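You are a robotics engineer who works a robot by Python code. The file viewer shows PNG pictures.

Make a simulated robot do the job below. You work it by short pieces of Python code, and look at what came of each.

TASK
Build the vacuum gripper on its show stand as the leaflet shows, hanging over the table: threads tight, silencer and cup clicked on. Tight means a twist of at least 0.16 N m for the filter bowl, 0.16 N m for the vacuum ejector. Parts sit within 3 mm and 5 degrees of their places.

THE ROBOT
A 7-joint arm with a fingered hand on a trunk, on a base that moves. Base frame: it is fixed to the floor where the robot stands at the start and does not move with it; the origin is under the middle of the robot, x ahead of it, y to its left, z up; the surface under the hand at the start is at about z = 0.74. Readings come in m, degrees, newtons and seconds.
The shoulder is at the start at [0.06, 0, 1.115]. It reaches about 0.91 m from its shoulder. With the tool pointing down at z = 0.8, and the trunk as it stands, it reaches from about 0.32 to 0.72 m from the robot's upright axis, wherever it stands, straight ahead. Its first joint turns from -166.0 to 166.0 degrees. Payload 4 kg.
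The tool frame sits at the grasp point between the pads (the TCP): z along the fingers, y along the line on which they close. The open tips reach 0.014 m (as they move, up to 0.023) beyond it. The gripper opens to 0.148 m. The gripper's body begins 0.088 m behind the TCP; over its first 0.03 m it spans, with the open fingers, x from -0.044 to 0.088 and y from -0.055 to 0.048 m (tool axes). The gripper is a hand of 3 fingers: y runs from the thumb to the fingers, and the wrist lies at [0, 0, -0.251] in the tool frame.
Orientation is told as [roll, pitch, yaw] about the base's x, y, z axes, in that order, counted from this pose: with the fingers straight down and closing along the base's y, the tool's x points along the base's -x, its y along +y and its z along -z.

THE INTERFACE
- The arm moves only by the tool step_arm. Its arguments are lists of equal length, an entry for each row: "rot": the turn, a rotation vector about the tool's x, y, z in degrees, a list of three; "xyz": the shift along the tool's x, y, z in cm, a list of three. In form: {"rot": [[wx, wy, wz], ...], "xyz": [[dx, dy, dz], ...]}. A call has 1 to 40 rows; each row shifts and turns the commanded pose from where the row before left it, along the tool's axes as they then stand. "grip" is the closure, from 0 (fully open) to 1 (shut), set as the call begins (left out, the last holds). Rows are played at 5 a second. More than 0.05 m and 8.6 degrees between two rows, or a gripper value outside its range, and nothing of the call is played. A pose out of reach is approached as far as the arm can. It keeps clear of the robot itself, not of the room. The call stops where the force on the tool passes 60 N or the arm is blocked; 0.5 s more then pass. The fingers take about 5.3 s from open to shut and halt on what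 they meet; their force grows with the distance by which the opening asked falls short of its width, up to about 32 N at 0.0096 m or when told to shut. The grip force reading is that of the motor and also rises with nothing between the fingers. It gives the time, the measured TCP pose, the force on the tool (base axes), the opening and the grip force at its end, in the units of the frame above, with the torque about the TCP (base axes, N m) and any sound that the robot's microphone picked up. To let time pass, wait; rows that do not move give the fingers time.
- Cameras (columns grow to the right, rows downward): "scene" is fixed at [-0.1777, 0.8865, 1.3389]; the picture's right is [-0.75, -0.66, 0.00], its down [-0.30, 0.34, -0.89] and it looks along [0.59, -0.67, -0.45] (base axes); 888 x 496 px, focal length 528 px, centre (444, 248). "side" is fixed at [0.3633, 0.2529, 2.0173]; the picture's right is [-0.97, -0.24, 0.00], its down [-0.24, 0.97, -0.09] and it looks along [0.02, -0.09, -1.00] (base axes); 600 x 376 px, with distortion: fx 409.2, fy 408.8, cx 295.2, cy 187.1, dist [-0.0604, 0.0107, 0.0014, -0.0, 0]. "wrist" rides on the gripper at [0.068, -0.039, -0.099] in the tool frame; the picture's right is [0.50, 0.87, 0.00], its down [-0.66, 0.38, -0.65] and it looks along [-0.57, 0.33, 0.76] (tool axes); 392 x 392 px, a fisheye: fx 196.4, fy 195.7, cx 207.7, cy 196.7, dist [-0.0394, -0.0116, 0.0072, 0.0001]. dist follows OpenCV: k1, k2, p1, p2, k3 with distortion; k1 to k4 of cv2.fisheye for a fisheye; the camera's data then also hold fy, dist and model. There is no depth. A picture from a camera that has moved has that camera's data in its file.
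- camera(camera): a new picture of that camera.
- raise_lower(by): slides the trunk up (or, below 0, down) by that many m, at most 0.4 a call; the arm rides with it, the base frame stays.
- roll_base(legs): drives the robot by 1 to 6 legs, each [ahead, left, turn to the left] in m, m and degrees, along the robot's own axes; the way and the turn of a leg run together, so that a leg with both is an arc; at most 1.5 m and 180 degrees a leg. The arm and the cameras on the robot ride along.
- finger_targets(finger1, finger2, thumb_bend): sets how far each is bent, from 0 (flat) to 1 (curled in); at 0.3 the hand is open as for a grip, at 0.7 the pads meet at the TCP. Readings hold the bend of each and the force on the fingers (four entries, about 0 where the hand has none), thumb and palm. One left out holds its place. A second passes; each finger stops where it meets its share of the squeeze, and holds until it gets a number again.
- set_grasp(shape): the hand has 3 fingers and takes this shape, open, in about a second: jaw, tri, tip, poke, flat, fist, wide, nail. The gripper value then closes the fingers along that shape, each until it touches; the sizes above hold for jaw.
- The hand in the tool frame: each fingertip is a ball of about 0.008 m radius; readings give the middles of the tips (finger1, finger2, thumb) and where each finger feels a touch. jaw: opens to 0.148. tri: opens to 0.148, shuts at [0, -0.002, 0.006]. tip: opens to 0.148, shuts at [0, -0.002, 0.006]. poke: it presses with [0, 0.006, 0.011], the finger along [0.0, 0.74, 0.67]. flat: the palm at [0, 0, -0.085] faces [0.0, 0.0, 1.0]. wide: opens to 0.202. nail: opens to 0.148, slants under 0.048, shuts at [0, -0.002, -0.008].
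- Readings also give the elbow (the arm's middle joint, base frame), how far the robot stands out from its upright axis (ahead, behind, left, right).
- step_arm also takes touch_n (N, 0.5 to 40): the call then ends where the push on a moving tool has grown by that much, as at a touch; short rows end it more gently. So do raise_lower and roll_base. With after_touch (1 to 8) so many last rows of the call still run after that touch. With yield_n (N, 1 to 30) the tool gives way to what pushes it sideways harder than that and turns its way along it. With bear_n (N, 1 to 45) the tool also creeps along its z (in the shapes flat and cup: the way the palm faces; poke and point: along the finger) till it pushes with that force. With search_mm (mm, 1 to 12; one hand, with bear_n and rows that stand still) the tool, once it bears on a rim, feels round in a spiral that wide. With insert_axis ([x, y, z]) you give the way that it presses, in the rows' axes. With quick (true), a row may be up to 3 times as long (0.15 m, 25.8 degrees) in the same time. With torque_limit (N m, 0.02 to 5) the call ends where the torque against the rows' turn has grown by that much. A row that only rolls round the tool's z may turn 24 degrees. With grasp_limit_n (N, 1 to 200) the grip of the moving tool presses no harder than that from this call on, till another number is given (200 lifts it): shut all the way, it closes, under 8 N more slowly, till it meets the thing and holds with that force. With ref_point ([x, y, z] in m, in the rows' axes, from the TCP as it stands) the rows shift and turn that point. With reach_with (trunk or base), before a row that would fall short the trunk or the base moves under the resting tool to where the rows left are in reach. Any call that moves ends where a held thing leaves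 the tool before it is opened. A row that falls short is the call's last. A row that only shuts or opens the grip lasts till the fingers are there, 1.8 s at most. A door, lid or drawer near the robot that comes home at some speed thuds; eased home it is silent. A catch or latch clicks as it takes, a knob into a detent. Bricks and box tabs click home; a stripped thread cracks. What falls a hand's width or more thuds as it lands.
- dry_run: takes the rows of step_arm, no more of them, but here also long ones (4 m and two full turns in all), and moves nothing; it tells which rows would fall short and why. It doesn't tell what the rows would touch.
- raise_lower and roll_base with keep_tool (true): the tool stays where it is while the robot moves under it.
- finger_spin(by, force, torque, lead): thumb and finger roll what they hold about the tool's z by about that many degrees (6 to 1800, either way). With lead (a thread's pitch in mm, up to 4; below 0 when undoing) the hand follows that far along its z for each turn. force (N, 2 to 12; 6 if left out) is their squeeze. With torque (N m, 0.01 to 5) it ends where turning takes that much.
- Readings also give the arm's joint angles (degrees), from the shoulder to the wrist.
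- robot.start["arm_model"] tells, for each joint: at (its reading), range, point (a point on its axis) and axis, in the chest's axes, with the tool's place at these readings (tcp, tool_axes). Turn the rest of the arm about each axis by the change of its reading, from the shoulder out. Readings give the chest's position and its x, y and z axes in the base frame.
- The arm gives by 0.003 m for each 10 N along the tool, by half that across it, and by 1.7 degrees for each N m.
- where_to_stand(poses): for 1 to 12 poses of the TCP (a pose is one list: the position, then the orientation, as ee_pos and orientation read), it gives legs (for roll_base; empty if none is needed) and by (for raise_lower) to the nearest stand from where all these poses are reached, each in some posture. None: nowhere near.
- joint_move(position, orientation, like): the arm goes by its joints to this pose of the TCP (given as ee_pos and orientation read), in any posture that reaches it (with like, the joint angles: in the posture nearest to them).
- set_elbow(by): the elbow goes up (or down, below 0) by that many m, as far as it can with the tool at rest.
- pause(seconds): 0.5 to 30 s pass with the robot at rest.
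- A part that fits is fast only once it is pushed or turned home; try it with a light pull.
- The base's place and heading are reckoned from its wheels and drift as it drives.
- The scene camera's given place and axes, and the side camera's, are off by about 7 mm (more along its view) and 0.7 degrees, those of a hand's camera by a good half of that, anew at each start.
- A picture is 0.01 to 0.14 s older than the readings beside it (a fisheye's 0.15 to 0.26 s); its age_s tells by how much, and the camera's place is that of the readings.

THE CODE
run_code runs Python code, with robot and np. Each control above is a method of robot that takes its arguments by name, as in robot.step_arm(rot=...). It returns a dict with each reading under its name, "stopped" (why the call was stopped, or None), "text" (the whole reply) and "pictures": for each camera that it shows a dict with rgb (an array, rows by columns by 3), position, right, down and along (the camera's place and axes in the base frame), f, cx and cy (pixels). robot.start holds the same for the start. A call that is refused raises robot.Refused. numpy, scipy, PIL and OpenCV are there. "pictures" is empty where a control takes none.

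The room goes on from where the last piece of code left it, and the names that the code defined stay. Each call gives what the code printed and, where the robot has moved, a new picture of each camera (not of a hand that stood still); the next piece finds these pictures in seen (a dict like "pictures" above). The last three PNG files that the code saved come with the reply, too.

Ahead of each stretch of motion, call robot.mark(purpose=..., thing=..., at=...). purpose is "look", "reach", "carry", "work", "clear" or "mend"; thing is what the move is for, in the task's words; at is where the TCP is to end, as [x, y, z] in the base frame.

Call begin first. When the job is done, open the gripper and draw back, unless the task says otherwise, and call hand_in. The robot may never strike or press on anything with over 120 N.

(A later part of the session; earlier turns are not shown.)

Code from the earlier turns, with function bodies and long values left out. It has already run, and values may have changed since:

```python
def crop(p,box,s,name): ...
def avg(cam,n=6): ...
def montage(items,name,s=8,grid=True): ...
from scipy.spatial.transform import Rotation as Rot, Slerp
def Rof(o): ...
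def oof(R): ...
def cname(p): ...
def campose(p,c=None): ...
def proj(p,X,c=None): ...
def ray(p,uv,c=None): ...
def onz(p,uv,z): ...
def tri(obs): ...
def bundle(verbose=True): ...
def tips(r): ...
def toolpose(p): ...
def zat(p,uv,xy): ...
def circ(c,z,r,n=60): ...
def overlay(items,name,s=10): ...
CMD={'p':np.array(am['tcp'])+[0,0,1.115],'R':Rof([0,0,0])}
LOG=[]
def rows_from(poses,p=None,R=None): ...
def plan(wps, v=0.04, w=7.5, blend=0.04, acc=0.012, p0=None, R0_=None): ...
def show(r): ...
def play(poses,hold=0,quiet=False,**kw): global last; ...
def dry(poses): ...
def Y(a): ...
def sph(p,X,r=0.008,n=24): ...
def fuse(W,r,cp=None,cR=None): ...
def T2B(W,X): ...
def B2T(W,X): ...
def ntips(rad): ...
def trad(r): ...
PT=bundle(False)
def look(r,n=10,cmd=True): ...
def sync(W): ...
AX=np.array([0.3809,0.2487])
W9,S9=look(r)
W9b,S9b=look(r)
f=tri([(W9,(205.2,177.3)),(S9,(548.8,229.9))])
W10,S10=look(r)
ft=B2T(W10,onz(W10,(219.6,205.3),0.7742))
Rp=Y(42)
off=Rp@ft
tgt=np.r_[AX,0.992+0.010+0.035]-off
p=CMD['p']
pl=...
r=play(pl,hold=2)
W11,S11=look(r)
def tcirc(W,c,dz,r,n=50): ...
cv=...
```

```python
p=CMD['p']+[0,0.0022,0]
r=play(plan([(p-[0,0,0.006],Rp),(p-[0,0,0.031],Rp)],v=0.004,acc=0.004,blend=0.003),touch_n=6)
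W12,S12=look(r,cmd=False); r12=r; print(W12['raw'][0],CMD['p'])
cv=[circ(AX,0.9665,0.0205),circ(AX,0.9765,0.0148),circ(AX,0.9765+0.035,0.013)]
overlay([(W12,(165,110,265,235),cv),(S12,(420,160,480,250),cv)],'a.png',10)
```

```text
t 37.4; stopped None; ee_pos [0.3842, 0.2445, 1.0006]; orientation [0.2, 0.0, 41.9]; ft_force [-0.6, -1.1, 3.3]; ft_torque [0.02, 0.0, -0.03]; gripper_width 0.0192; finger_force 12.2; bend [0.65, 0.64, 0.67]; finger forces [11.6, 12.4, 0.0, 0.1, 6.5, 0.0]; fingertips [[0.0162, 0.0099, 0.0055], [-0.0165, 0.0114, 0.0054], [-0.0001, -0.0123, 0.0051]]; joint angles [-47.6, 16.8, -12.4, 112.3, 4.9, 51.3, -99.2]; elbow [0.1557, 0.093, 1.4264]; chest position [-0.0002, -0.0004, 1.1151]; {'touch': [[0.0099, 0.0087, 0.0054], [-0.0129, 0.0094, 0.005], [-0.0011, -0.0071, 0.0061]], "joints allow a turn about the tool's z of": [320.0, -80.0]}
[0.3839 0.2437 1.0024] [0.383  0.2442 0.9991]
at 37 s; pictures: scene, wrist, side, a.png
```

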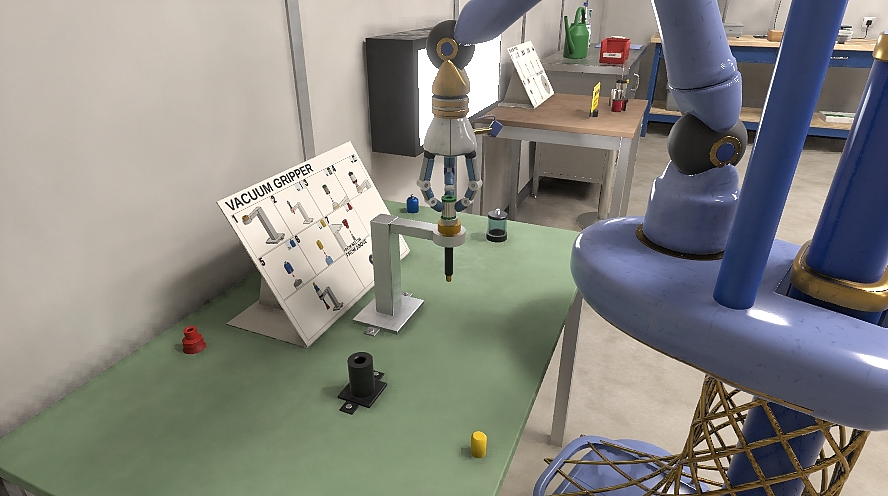

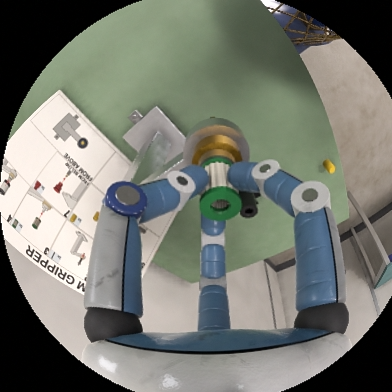

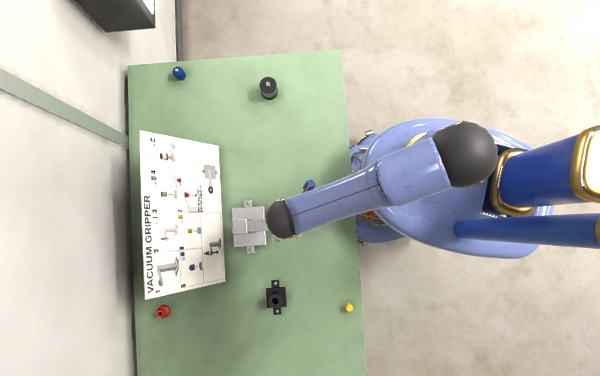

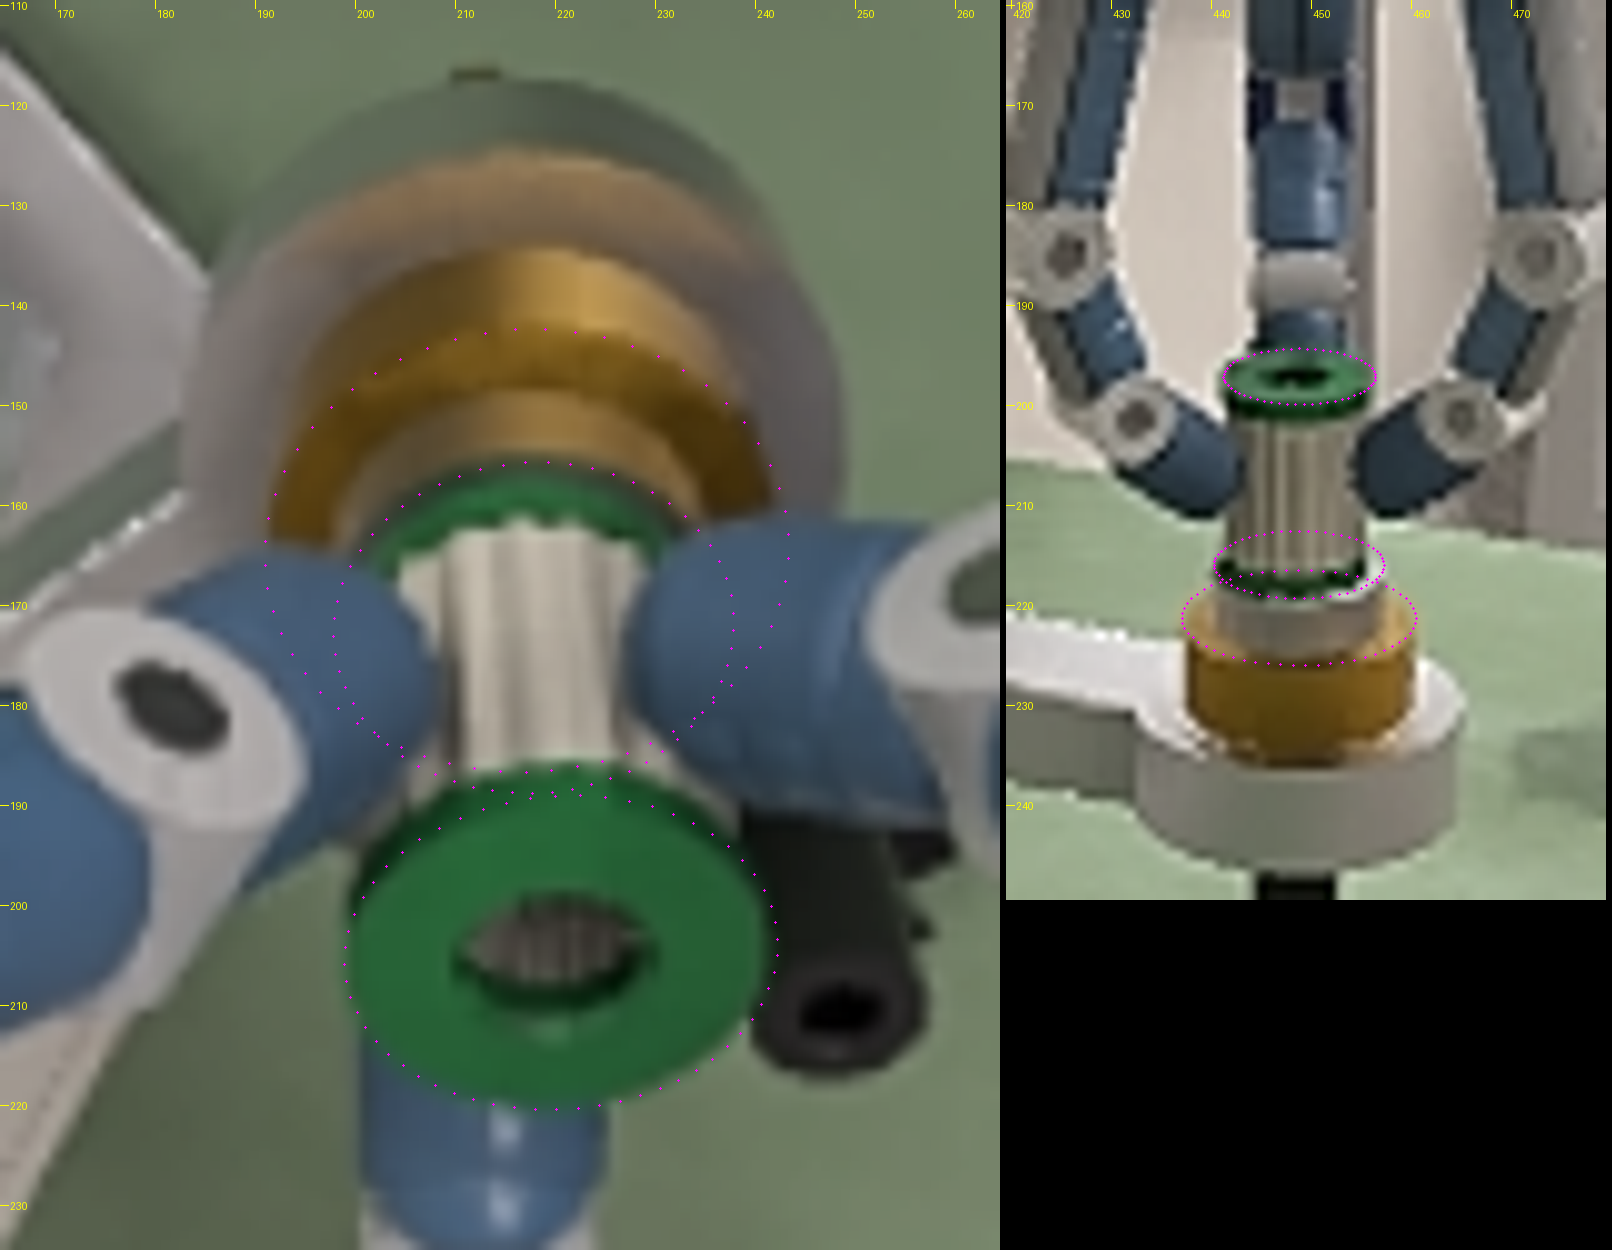

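```python
robot.mark(purpose='work',thing='filter element',at=(CMD['p']-[0,0,0.0012]).tolist())
r=play([(CMD['p']-[0,0,0.0012],Rp)],hold=1)
bw=PT['bowl']; p=CMD['p']
robot.mark(purpose='clear',thing='filter element',at=[p[0],p[1],1.06])
r=play([],hold=1,grip=0.72,quiet=True)
robot.mark(purpose='reach',thing='filter bowl',at=[bw[0],bw[1],0.80])
pl=plan([((p[0],p[1],1.035),Rp),((p[0],p[1],1.085),None),((0.44,0.08,1.06),None),((bw[0],bw[1],0.95),Y(10)),((bw[0],bw[1],0.845),Y(10))],blend=[0.005,0.03,0.08,0.07])
r=play(pl,hold=1,grip=0.5)
W13,S13=look(r); r13=r; print(W13['raw'][0],CMD['p'])
cv=[circ(bw,bw[2],0.005,20),circ(bw,bw[2]-0.012,0.025),circ(bw,0.74,0.027)]
cv2_=[circ(AX,0.9665,0.0205),circ(AX,0.9765,0.0148),circ(AX,0.9765+0.035,0.013)]
overlay([(W13,(160,95,265,215),cv),(S13,(425,175,530,290),cv+cv2_)],'a.png',9)
```

```text
t 37.8; stopped None; ee_pos [0.3842, 0.2445, 1.0003]; orientation [0.2, -0.1, 41.9]; ft_force [-0.3, 1.1, 6.3]; ft_torque [0.02, 0.01, 0.01]; gripper_width 0.0192; finger_force 11.8; bend [0.65, 0.64, 0.67]; finger forces [12.2, 12.8, 0.1, 0.0, 6.8, 0.1]; fingertips [[0.0162, 0.0099, 0.0055], [-0.0165, 0.0114, 0.0054], [-0.0001, -0.0123, 0.0051]]; joint angles [-47.6, 16.8, -12.4, 112.4, 4.9, 51.2, -99.3]; elbow [0.1557, 0.093, 1.4264]; chest position [-0.0003, -0.0005, 1.1151]; {'touch': [[0.0095, 0.0089, 0.0053], [-0.0129, 0.0086, 0.0046], [-0.001, -0.0067, 0.0054]], "joints allow a turn about the tool's z of": [320.0, -80.0]}
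t 44.4; stopped None; ee_pos [0.5528, -0.1401, 0.8457]; orientation [0.0, 0.0, 10.0]; ft_force [0.5, 0.0, 0.0]; ft_torque [0.03, 0.0, -0.01]; gripper_width 0.0739; finger_force 0.1; bend [0.5, 0.5, 0.5]; finger forces [0.0, 0.1, 0.0, 0.0, 0.0, 0.0]; fingertips [[0.0392, 0.0223, 0.0059], [-0.0387, 0.0218, 0.0056], [0.0003, -0.0448, 0.0061]]; joint angles [-0.2, 49.7, -23.1, 91.5, 25.6, 44.2, -134.2]; elbow [0.3376, -0.014, 1.306]; chest position [0.0001, -0.0003, 1.1151]; {"joints allow a turn about the tool's z of": [330.0, -100.0]}
[ 0.5526 -0.139   0.8469] [ 0.5535 -0.1395  0.845 ]
at 44 s; pictures: scene, wrist, side, a.png
```

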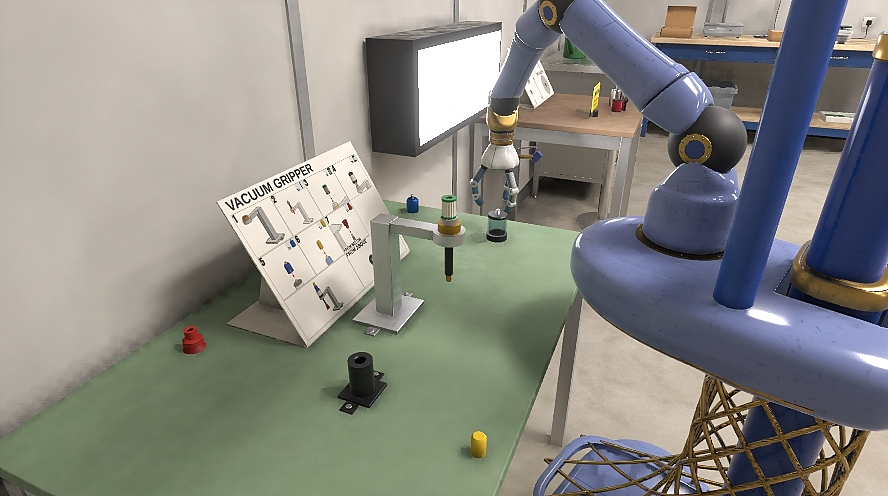

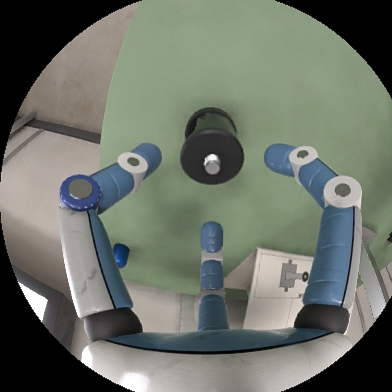

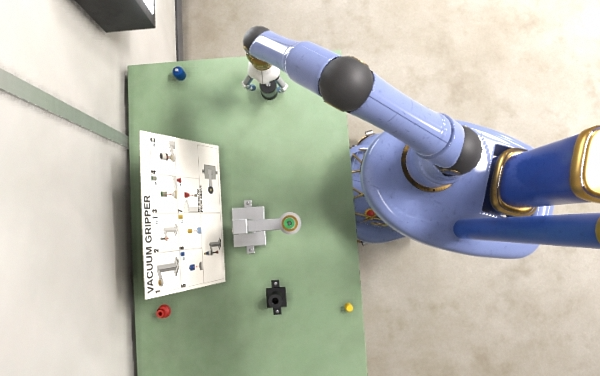

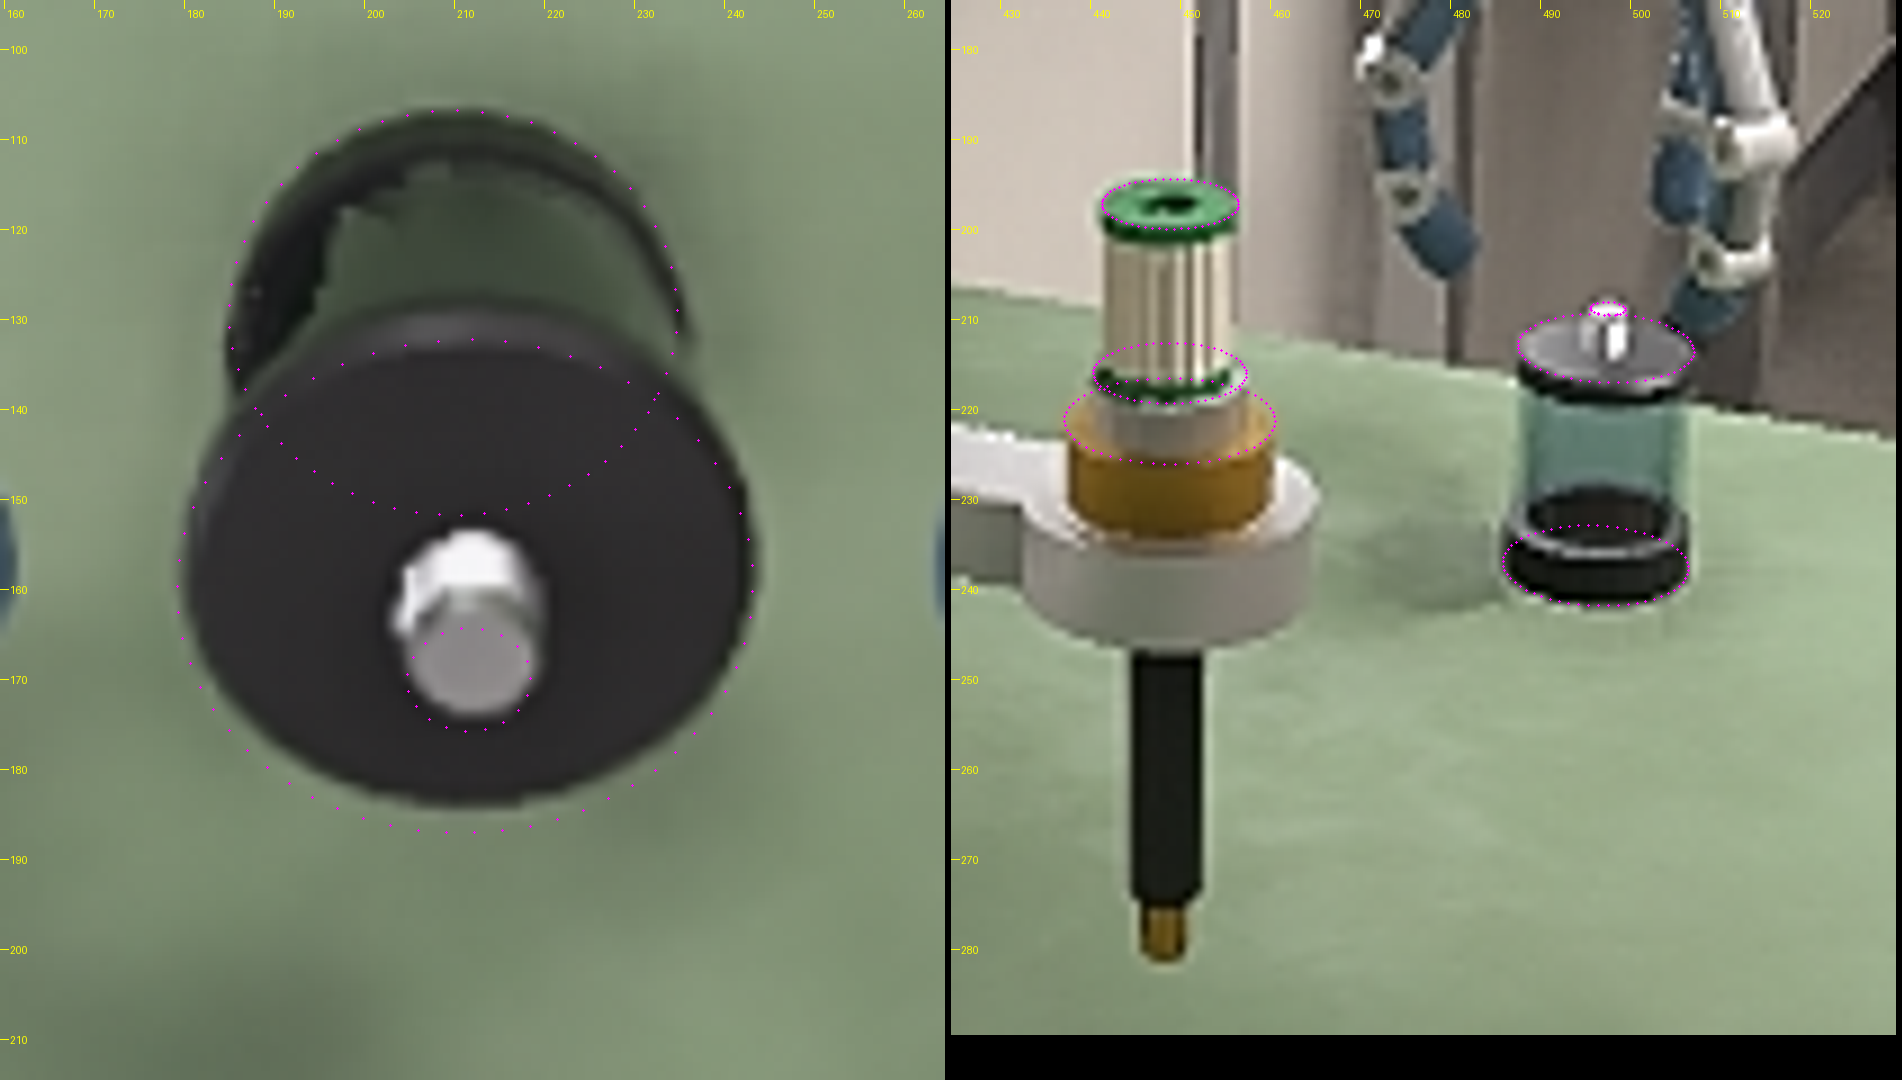

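```python
play(plan([((bw[0]+0.0003,bw[1],0.799),Y(10))],v=0.025,acc=0.01),grip=0.58)
r=play([],hold=1,grip=1.0,grasp_limit_n=20)
W14,S14=look(r); print(W14['raw'][0],CMD['p'])
cv=[circ(bw,0.8195,0.005,20),circ(bw,0.8075,0.025),circ(bw,0.74,0.027)]
overlay([(W14,(150,110,275,250),cv),(S14,(465,175,530,260),cv)],'a.png',8)
```

```text
t 45.8; stopped None; ee_pos [0.5543, -0.14, 0.8001]; orientation [0.0, -0.1, 10.0]; ft_force [0.0, 0.0, 1.0]; ft_torque [0.01, -0.01, 0.0]; gripper_width 0.062; finger_force 0.0; bend [0.53, 0.53, 0.53]; finger forces [0.0, 0.0, 0.0, 0.0, 0.1, 0.0]; fingertips [[0.0337, 0.0189, 0.0064], [-0.0339, 0.0188, 0.0061], [-0.0002, -0.0394, 0.0058]]; joint angles [1.8, 54.8, -20.3, 90.5, 26.7, 39.5, -135.0]; elbow [0.3553, -0.0219, 1.2792]; chest position [-0.0, -0.0004, 1.1151]; {"joints allow a turn about the tool's z of": [330.0, -100.0]}
t 47.3; stopped None; ee_pos [0.5543, -0.1398, 0.8]; orientation [0.0, 0.0, 10.0]; ft_force [-0.3, 0.8, -1.0]; ft_torque [0.02, 0.0, -0.06]; gripper_width 0.045; finger_force 19.7; bend [0.59, 0.58, 0.58]; finger forces [18.6, 16.9, 0.1, 0.0, 18.2, 0.0]; fingertips [[0.0244, 0.0148, 0.0054], [-0.0263, 0.0148, 0.0047], [0.0, -0.0287, 0.0044]]; joint angles [1.8, 54.8, -20.3, 90.5, 26.7, 39.5, -135.0]; elbow [0.3553, -0.0219, 1.2792]; chest position [0.0001, -0.0004, 1.1151]; {'mean force': [-0.3, 0.15, 0.26], 'touch': [[0.0215, 0.0122, 0.0048], [-0.0206, 0.0132, 0.0044], [-0.0008, -0.0248, 0.0047]], "joints allow a turn about the tool's z of": [330.0, -100.0]}
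[ 0.5538 -0.1399  0.8011] [ 0.5538 -0.1395  0.799 ]
at 47 s; pictures: scene, wrist, side, a.png
```

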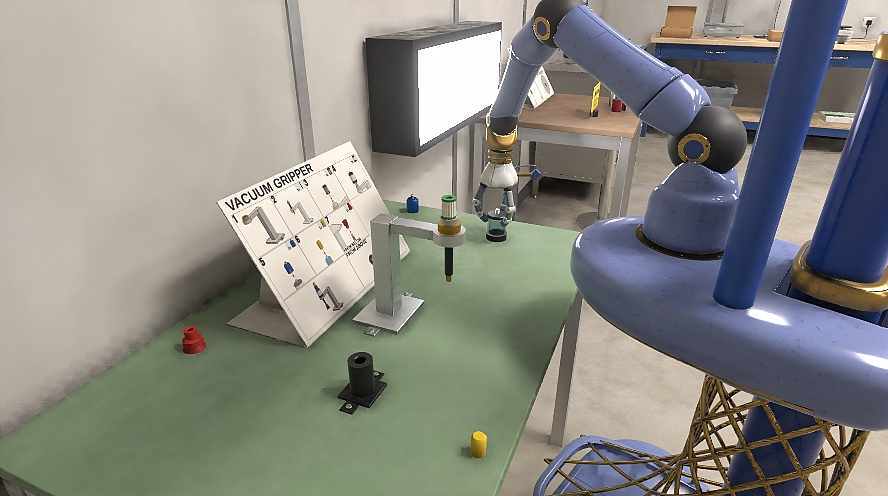

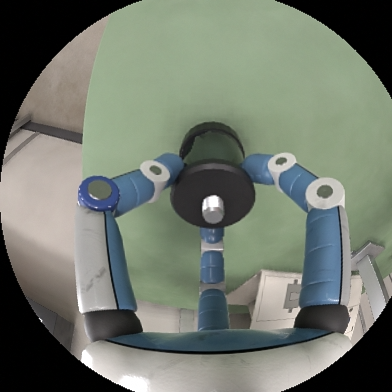

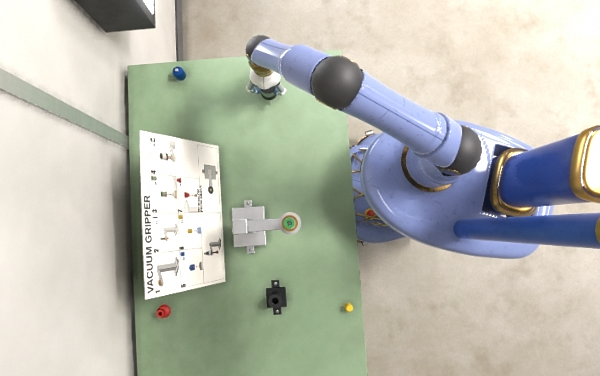

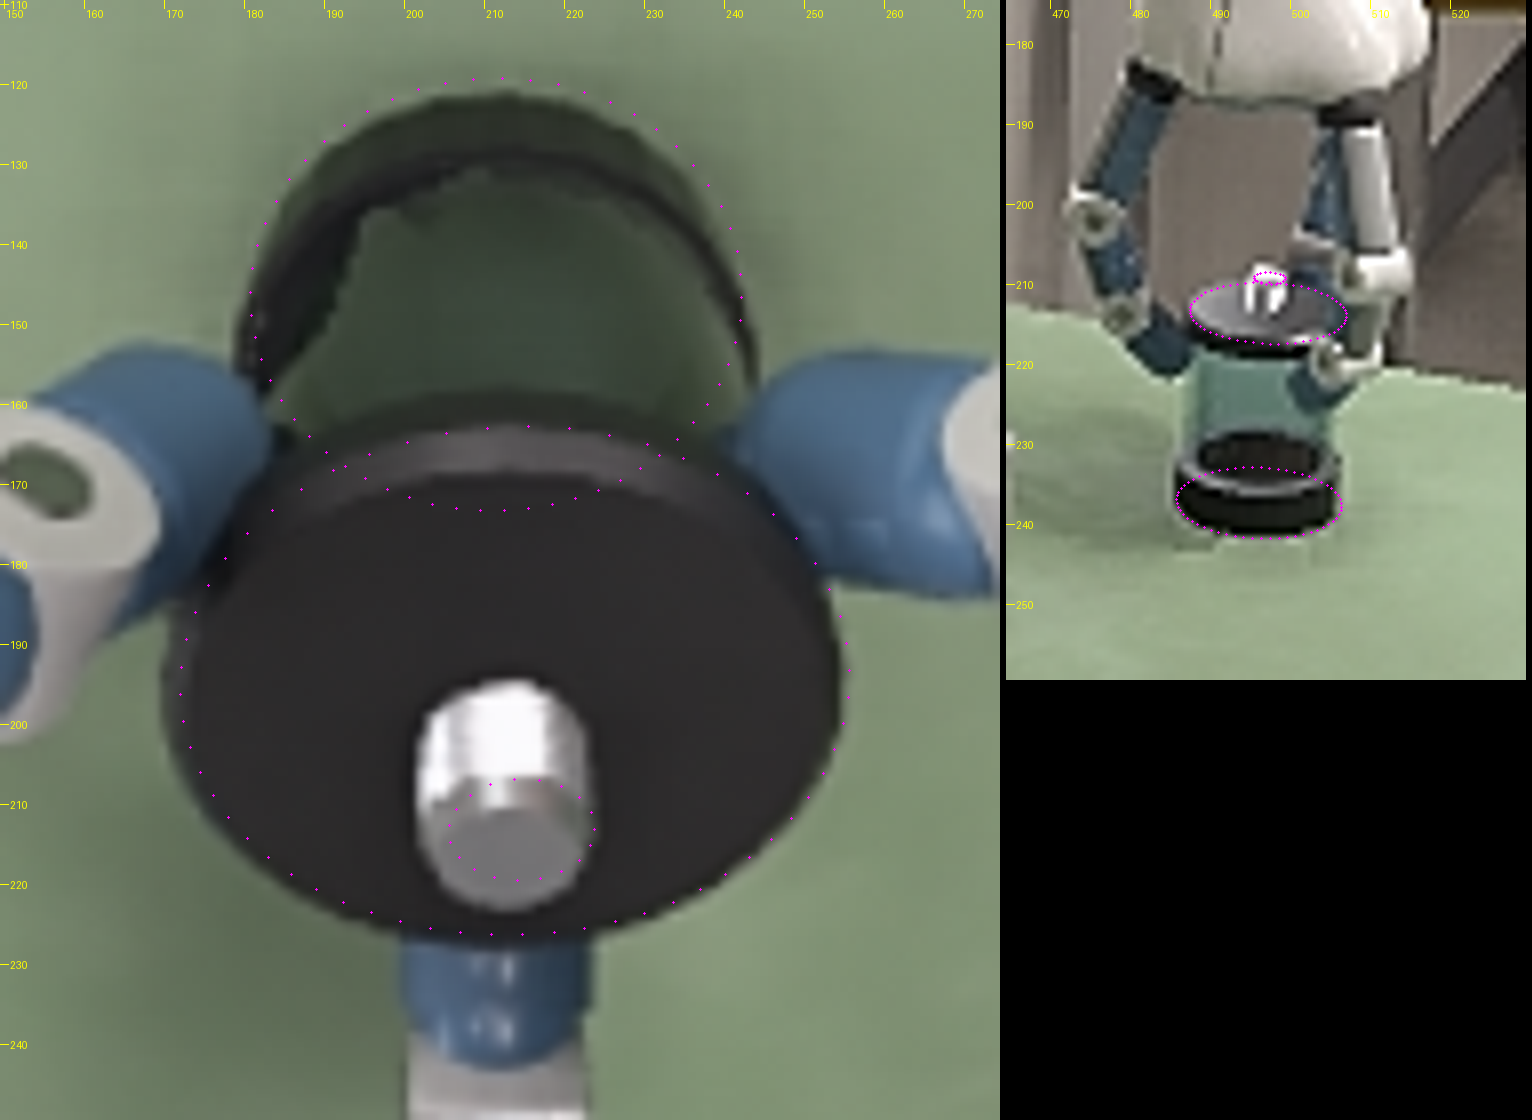

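```python
bt=np.array([-0.001,0.0004,0.0595]); off=Rp@bt
tgt=np.r_[AX,0.9665+0.012]-off+[0,0.0007,-0.001]; print(tgt)
robot.mark(purpose='carry',thing='filter bowl',at=(tgt-[0,0,0.015]).tolist())
p=CMD['p']
pl=plan([((p[0],p[1],0.83),Y(10)),((p[0]-0.02,p[1]+0.03,1.03),None),((0.44,0.11,1.13),None),((tgt[0],tgt[1],1.13),Rp),((tgt[0],tgt[1],1.085),Rp)],blend=[0.02,0.1,0.1,0.04])
pl+=plan([(tgt,Rp)],v=0.012,p0=pl[-1][0],R0_=Rp)
r=play(pl,hold=2)
W15,S15=look(r); r15=r; print(W15['raw'][0],CMD['p'])
cv=[tcirc(W15,bt,0,0.0275),circ(AX,0.9665,0.02),circ(AX,0.949,0.029)]
overlay([(W15,(160,100,265,235),cv),(S15,(420,160,480,255),cv)],'a.png',10)
```

```text
[0.3804 0.2484 1.037 ]
t 53.0; stopped None; ee_pos [0.3808, 0.2481, 1.0377]; orientation [-0.1, 0.1, 41.9]; ft_force [-0.4, -1.0, 0.4]; ft_torque [0.0, -0.02, -0.03]; gripper_width 0.045; finger_force 20.2; bend [0.59, 0.59, 0.58]; finger forces [18.5, 17.6, 0.0, 0.0, 19.0, 0.0]; fingertips [[0.0242, 0.0144, 0.0064], [-0.0263, 0.0148, 0.0047], [0.0, -0.0287, 0.0044]]; joint angles [-46.7, 13.6, -10.4, 109.3, 2.8, 57.2, -96.8]; elbow [0.1424, 0.0788, 1.4327]; chest position [-0.0, -0.0002, 1.1153]; {'mean force': [0.22, -0.06, -0.66], 'touch': [[0.0217, 0.0119, 0.0051], [-0.0211, 0.0125, 0.0045], [-0.0007, -0.0252, 0.005]], "joints allow a turn about the tool's z of": [320.0, -80.0]}
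[0.3813 0.2472 1.0384] [0.3804 0.2484 1.037 ]
at 53 s; pictures: scene, wrist, side, a.png
```

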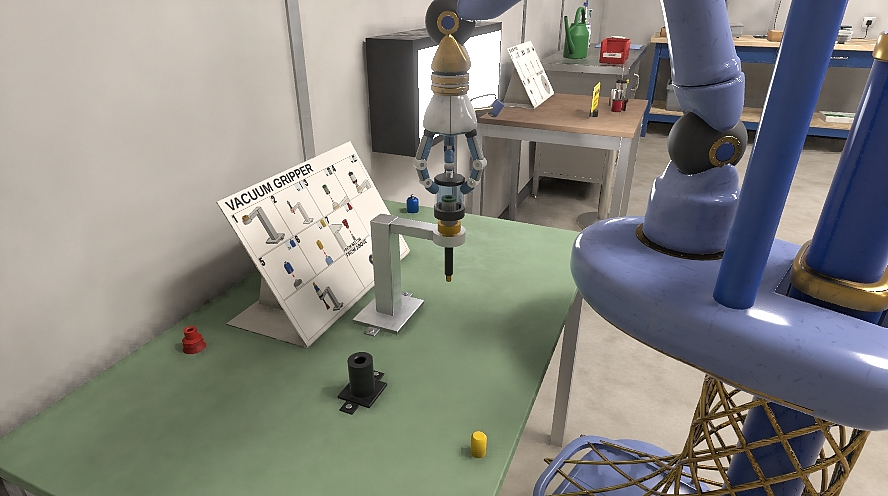

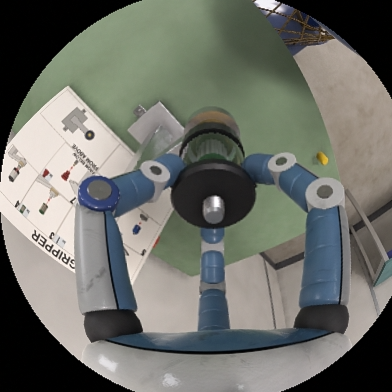

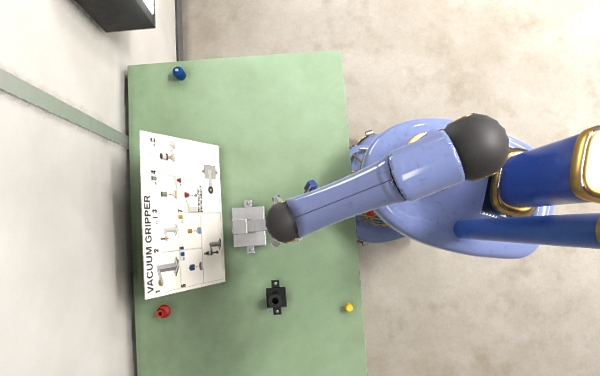

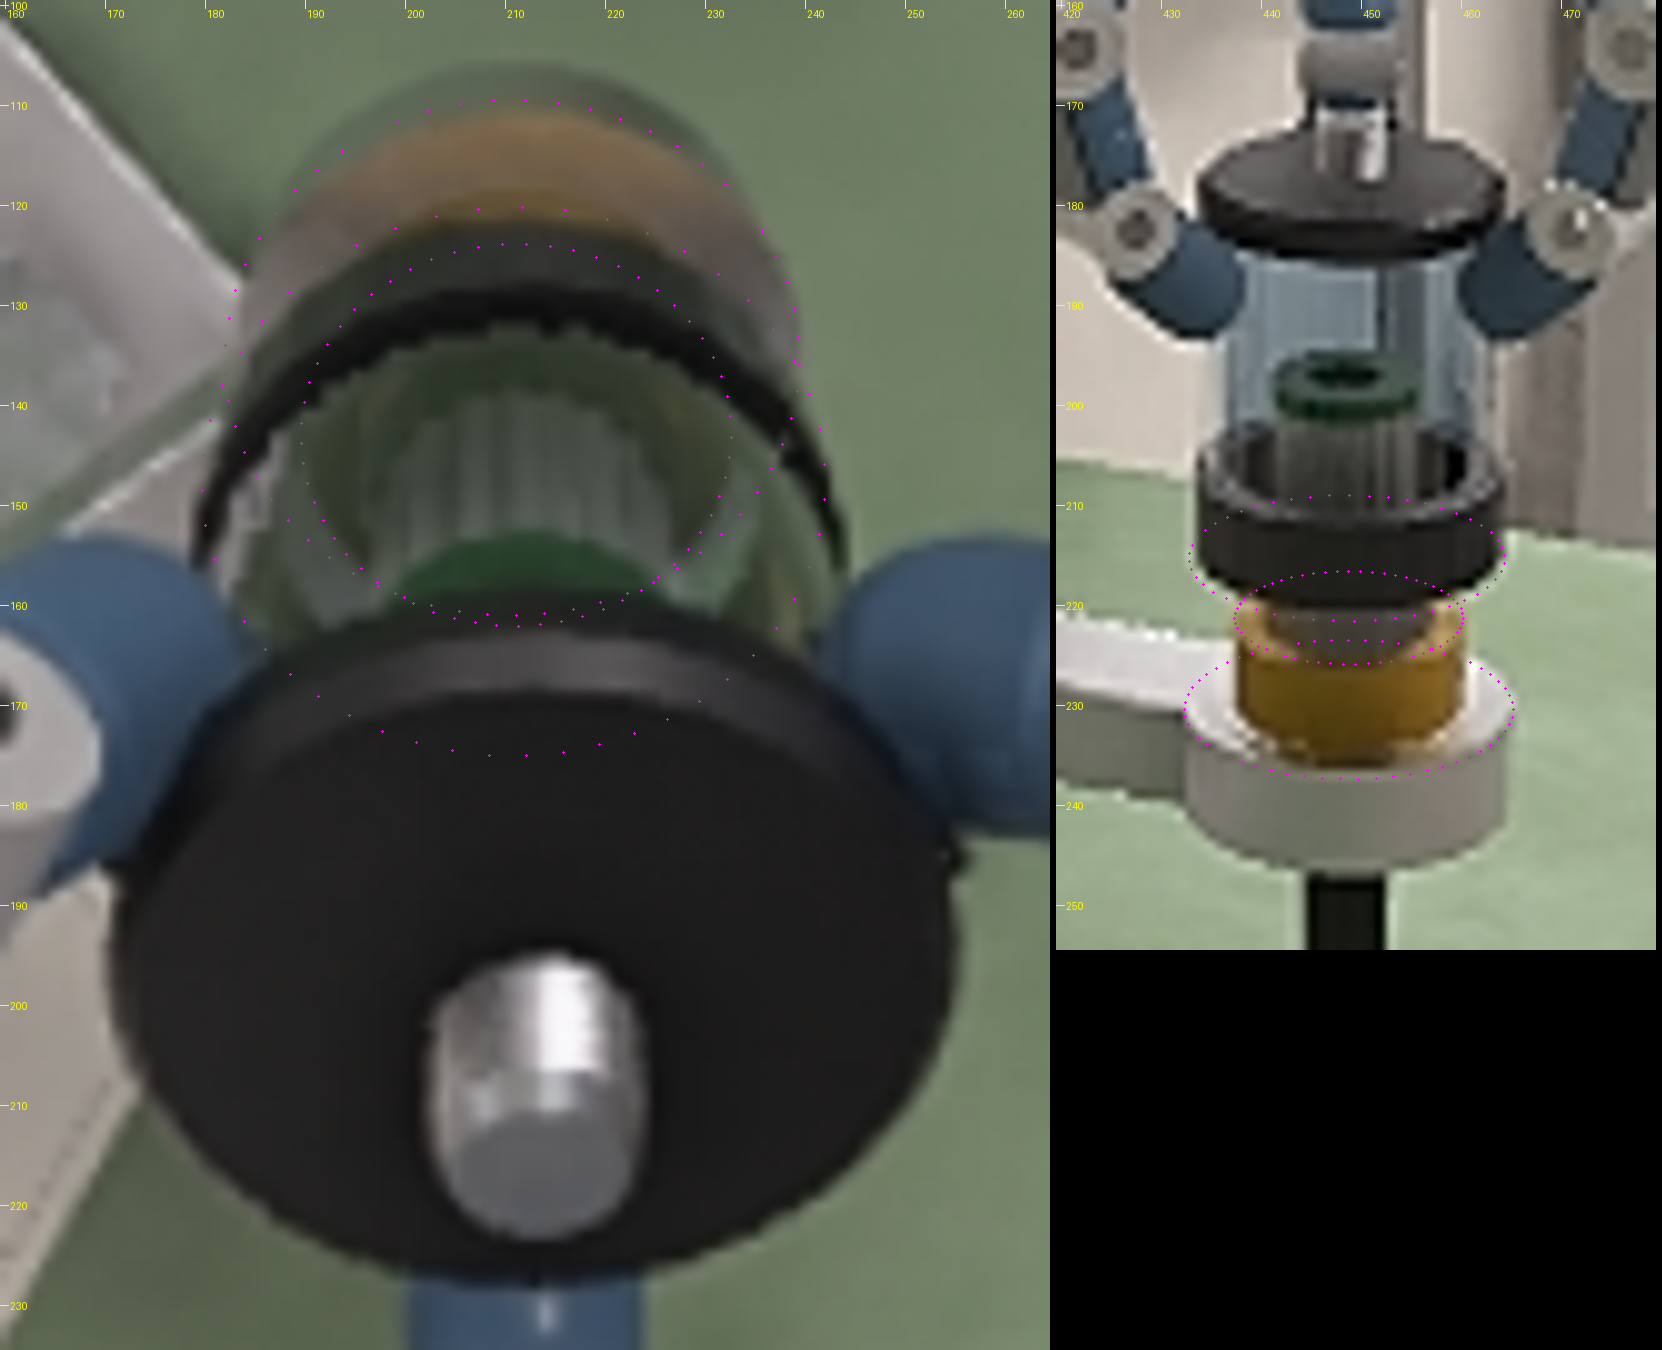

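```python
p=CMD['p']+[0.0002,0.0003,0]
r=play(plan([(p-[0,0,0.004],Rp),(p-[0,0,0.031],Rp)],v=0.003,acc=0.004,blend=0.002),touch_n=4)
W16,S16=look(r,cmd=False); r16=r; print(W16['raw'][0],CMD['p'])
cv=[circ(AX,0.949,0.029)]
overlay([(W16,(160,100,265,235),cv),(S16,(420,160,480,255),cv)],'a.png',10)
```

```text
t 55.6; stopped stopped in row 11: the force on the tool changed by as much as was asked; the commanded pose now lies on the row's line, as far along as the tool got; ee_pos [0.3807, 0.2483, 1.0155]; orientation [0.0, 0.1, 41.9]; ft_force [-1.4, 1.3, 0.3]; ft_torque [0.03, 0.08, 0.01]; gripper_width 0.045; finger_force 20.3; bend [0.59, 0.59, 0.58]; finger forces [19.5, 18.4, 0.1, 0.0, 18.2, 0.1]; fingertips [[0.0242, 0.0144, 0.0064], [-0.0256, 0.0156, 0.0055], [0.0, -0.0287, 0.0044]]; joint angles [-46.3, 15.5, -9.9, 111.2, 3.2, 53.6, -97.1]; elbow [0.1525, 0.0852, 1.4288]; chest position [-0.0003, -0.0001, 1.1153]; {'touch': [[0.0226, 0.0122, 0.0064], [-0.0211, 0.0138, 0.0047], [-0.0011, -0.0246, 0.0056]], "joints allow a turn about the tool's z of": [320.0, -80.0], 'stopped in row 11': "the force on the tool changed by as much as was asked; the commanded pose now lies on the row's line, as far along as the tool got"}
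[0.3815 0.249  1.0173] [0.3806 0.2487 1.006 ]
at 56 s; pictures: scene, wrist, side, a.png
```

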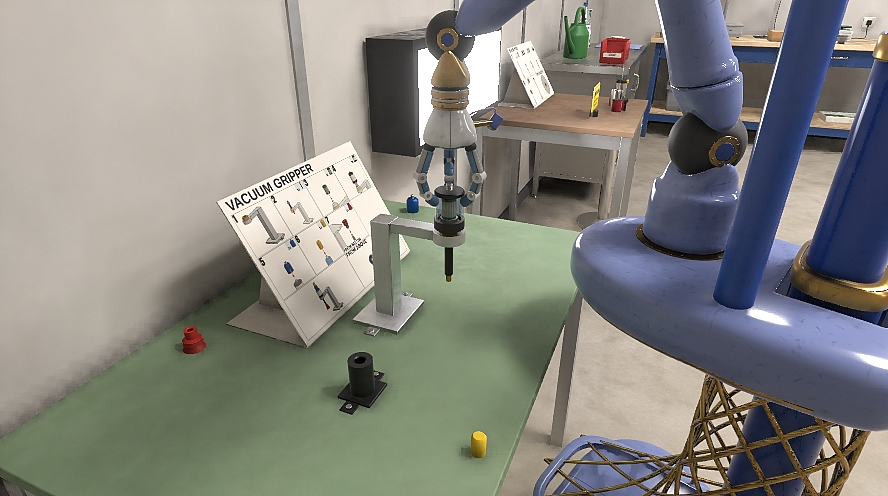

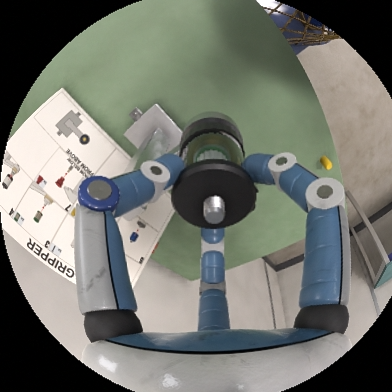

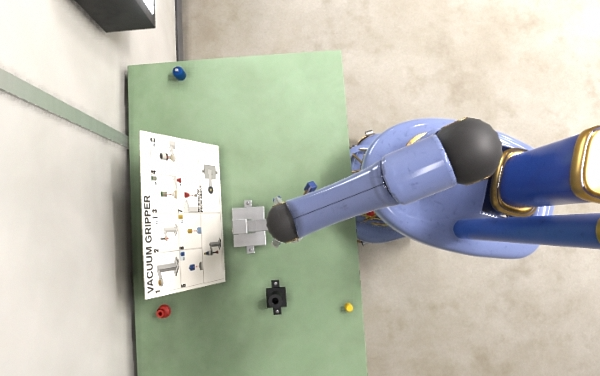

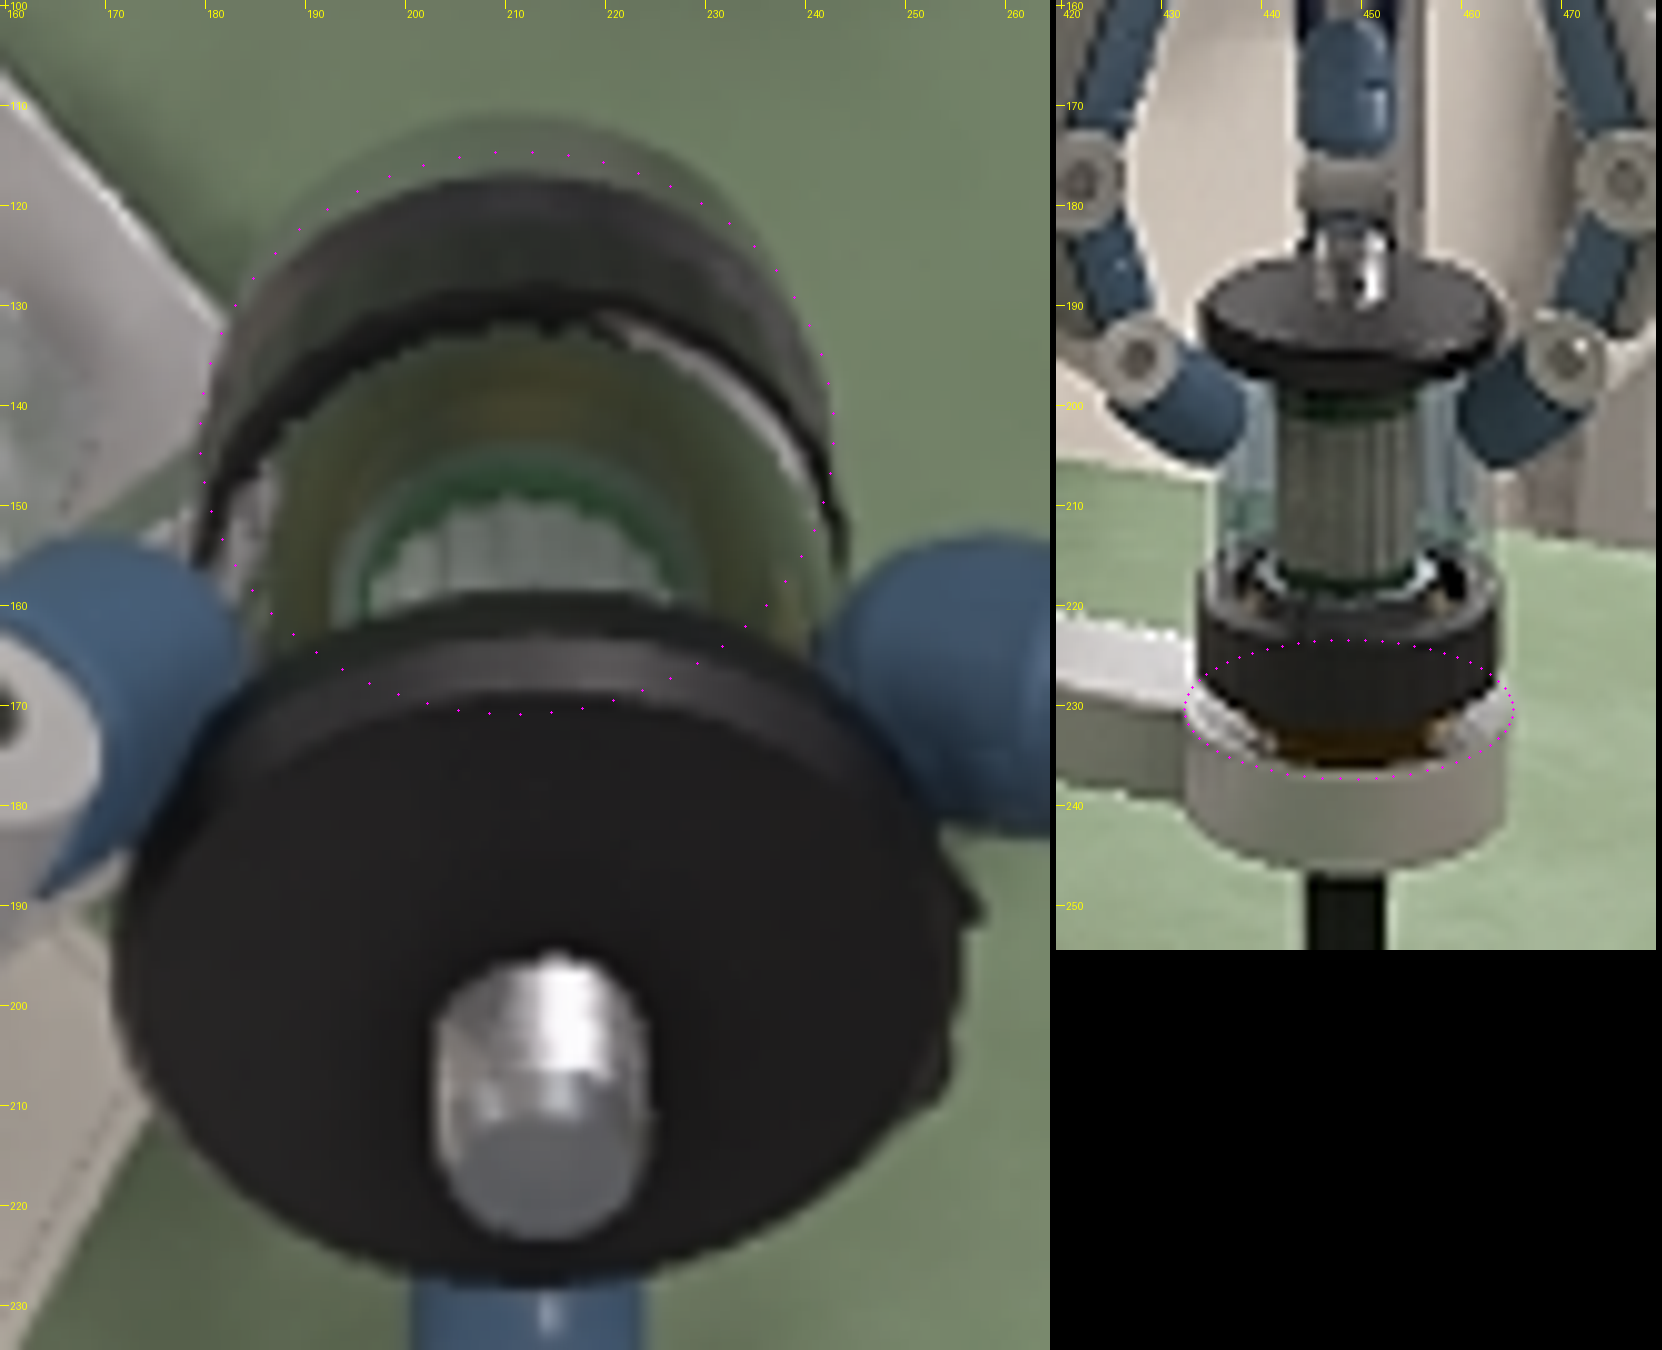

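```python
def twist(deg,step=12,ref=None,**kw):
    global last
    n=int(np.ceil(abs(deg)/step)); 
    if ref is not None: kw['ref_point']=list(ref)
    r=robot.step_arm(rot=[[0,0,deg/n]]*n,xyz=[[0,0,0]]*n,**kw); last=r; LOG.append(r)
    R_old=CMD['R']; CMD['R']=R_old@Rot.from_euler('z',deg,degrees=True).as_matrix()
    if r['stopped']:
        d=Rot.from_matrix(CMD['R'].T@Rof(r['orientation'])).as_rotvec()[2]
        CMD['R']=CMD['R']@Rot.from_euler('z',d).as_matrix()
    if ref is not None: CMD['p']=CMD['p']+(R_old-CMD['R'])@np.array(ref)
    if 'bear_n' in kw: CMD['p'][2]=r['ee_pos'][2]-0.0003*max(0,r['ft_force'][2])-0.0005
    show(r); return r
CMD['p'][2]=1.0155
robot.mark(purpose='work',thing='filter bowl',at=[AX[0],AX[1],1.009])
r=twist(252,12,ref=(-0.0007,0.0005,0),bear_n=4,torque_limit=0.2)
W17,S17=look(r,cmd=False); print(W17['raw'][0],CMD['p'])
overlay([(W17,(160,100,265,235),cv),(S17,(420,160,480,255),cv)],'a.png',10)
```

```text
t 60.4; stopped None; ee_pos [0.3808, 0.2488, 1.0146]; orientation [0.1, 0.2, 149.8]; ft_force [-3.8, -0.6, 3.9]; ft_torque [0.01, 0.04, 0.05]; gripper_width 0.0454; finger_force 19.9; bend [0.59, 0.59, 0.58]; finger forces [18.7, 19.7, 0.0, 0.0, 18.1, 0.0]; fingertips [[0.0242, 0.0144, 0.0064], [-0.0262, 0.0135, 0.005], [0.0, -0.0287, 0.0044]]; joint angles [-77.7, 21.4, -47.9, 111.2, 18.9, 55.6, 141.0]; elbow [0.1195, 0.137, 1.4181]; chest position [-0.0006, -0.0004, 1.1153]; {'touch': [[0.0211, 0.0119, 0.0052], [-0.0214, 0.0125, 0.0047], [-0.001, -0.0246, 0.0048]], "joints allow a turn about the tool's z of": [70.0, -340.0]}
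[0.3817 0.2499 1.0154] [0.3817 0.2497 1.0129]
at 60 s; pictures: scene, wrist, side, a.png
```

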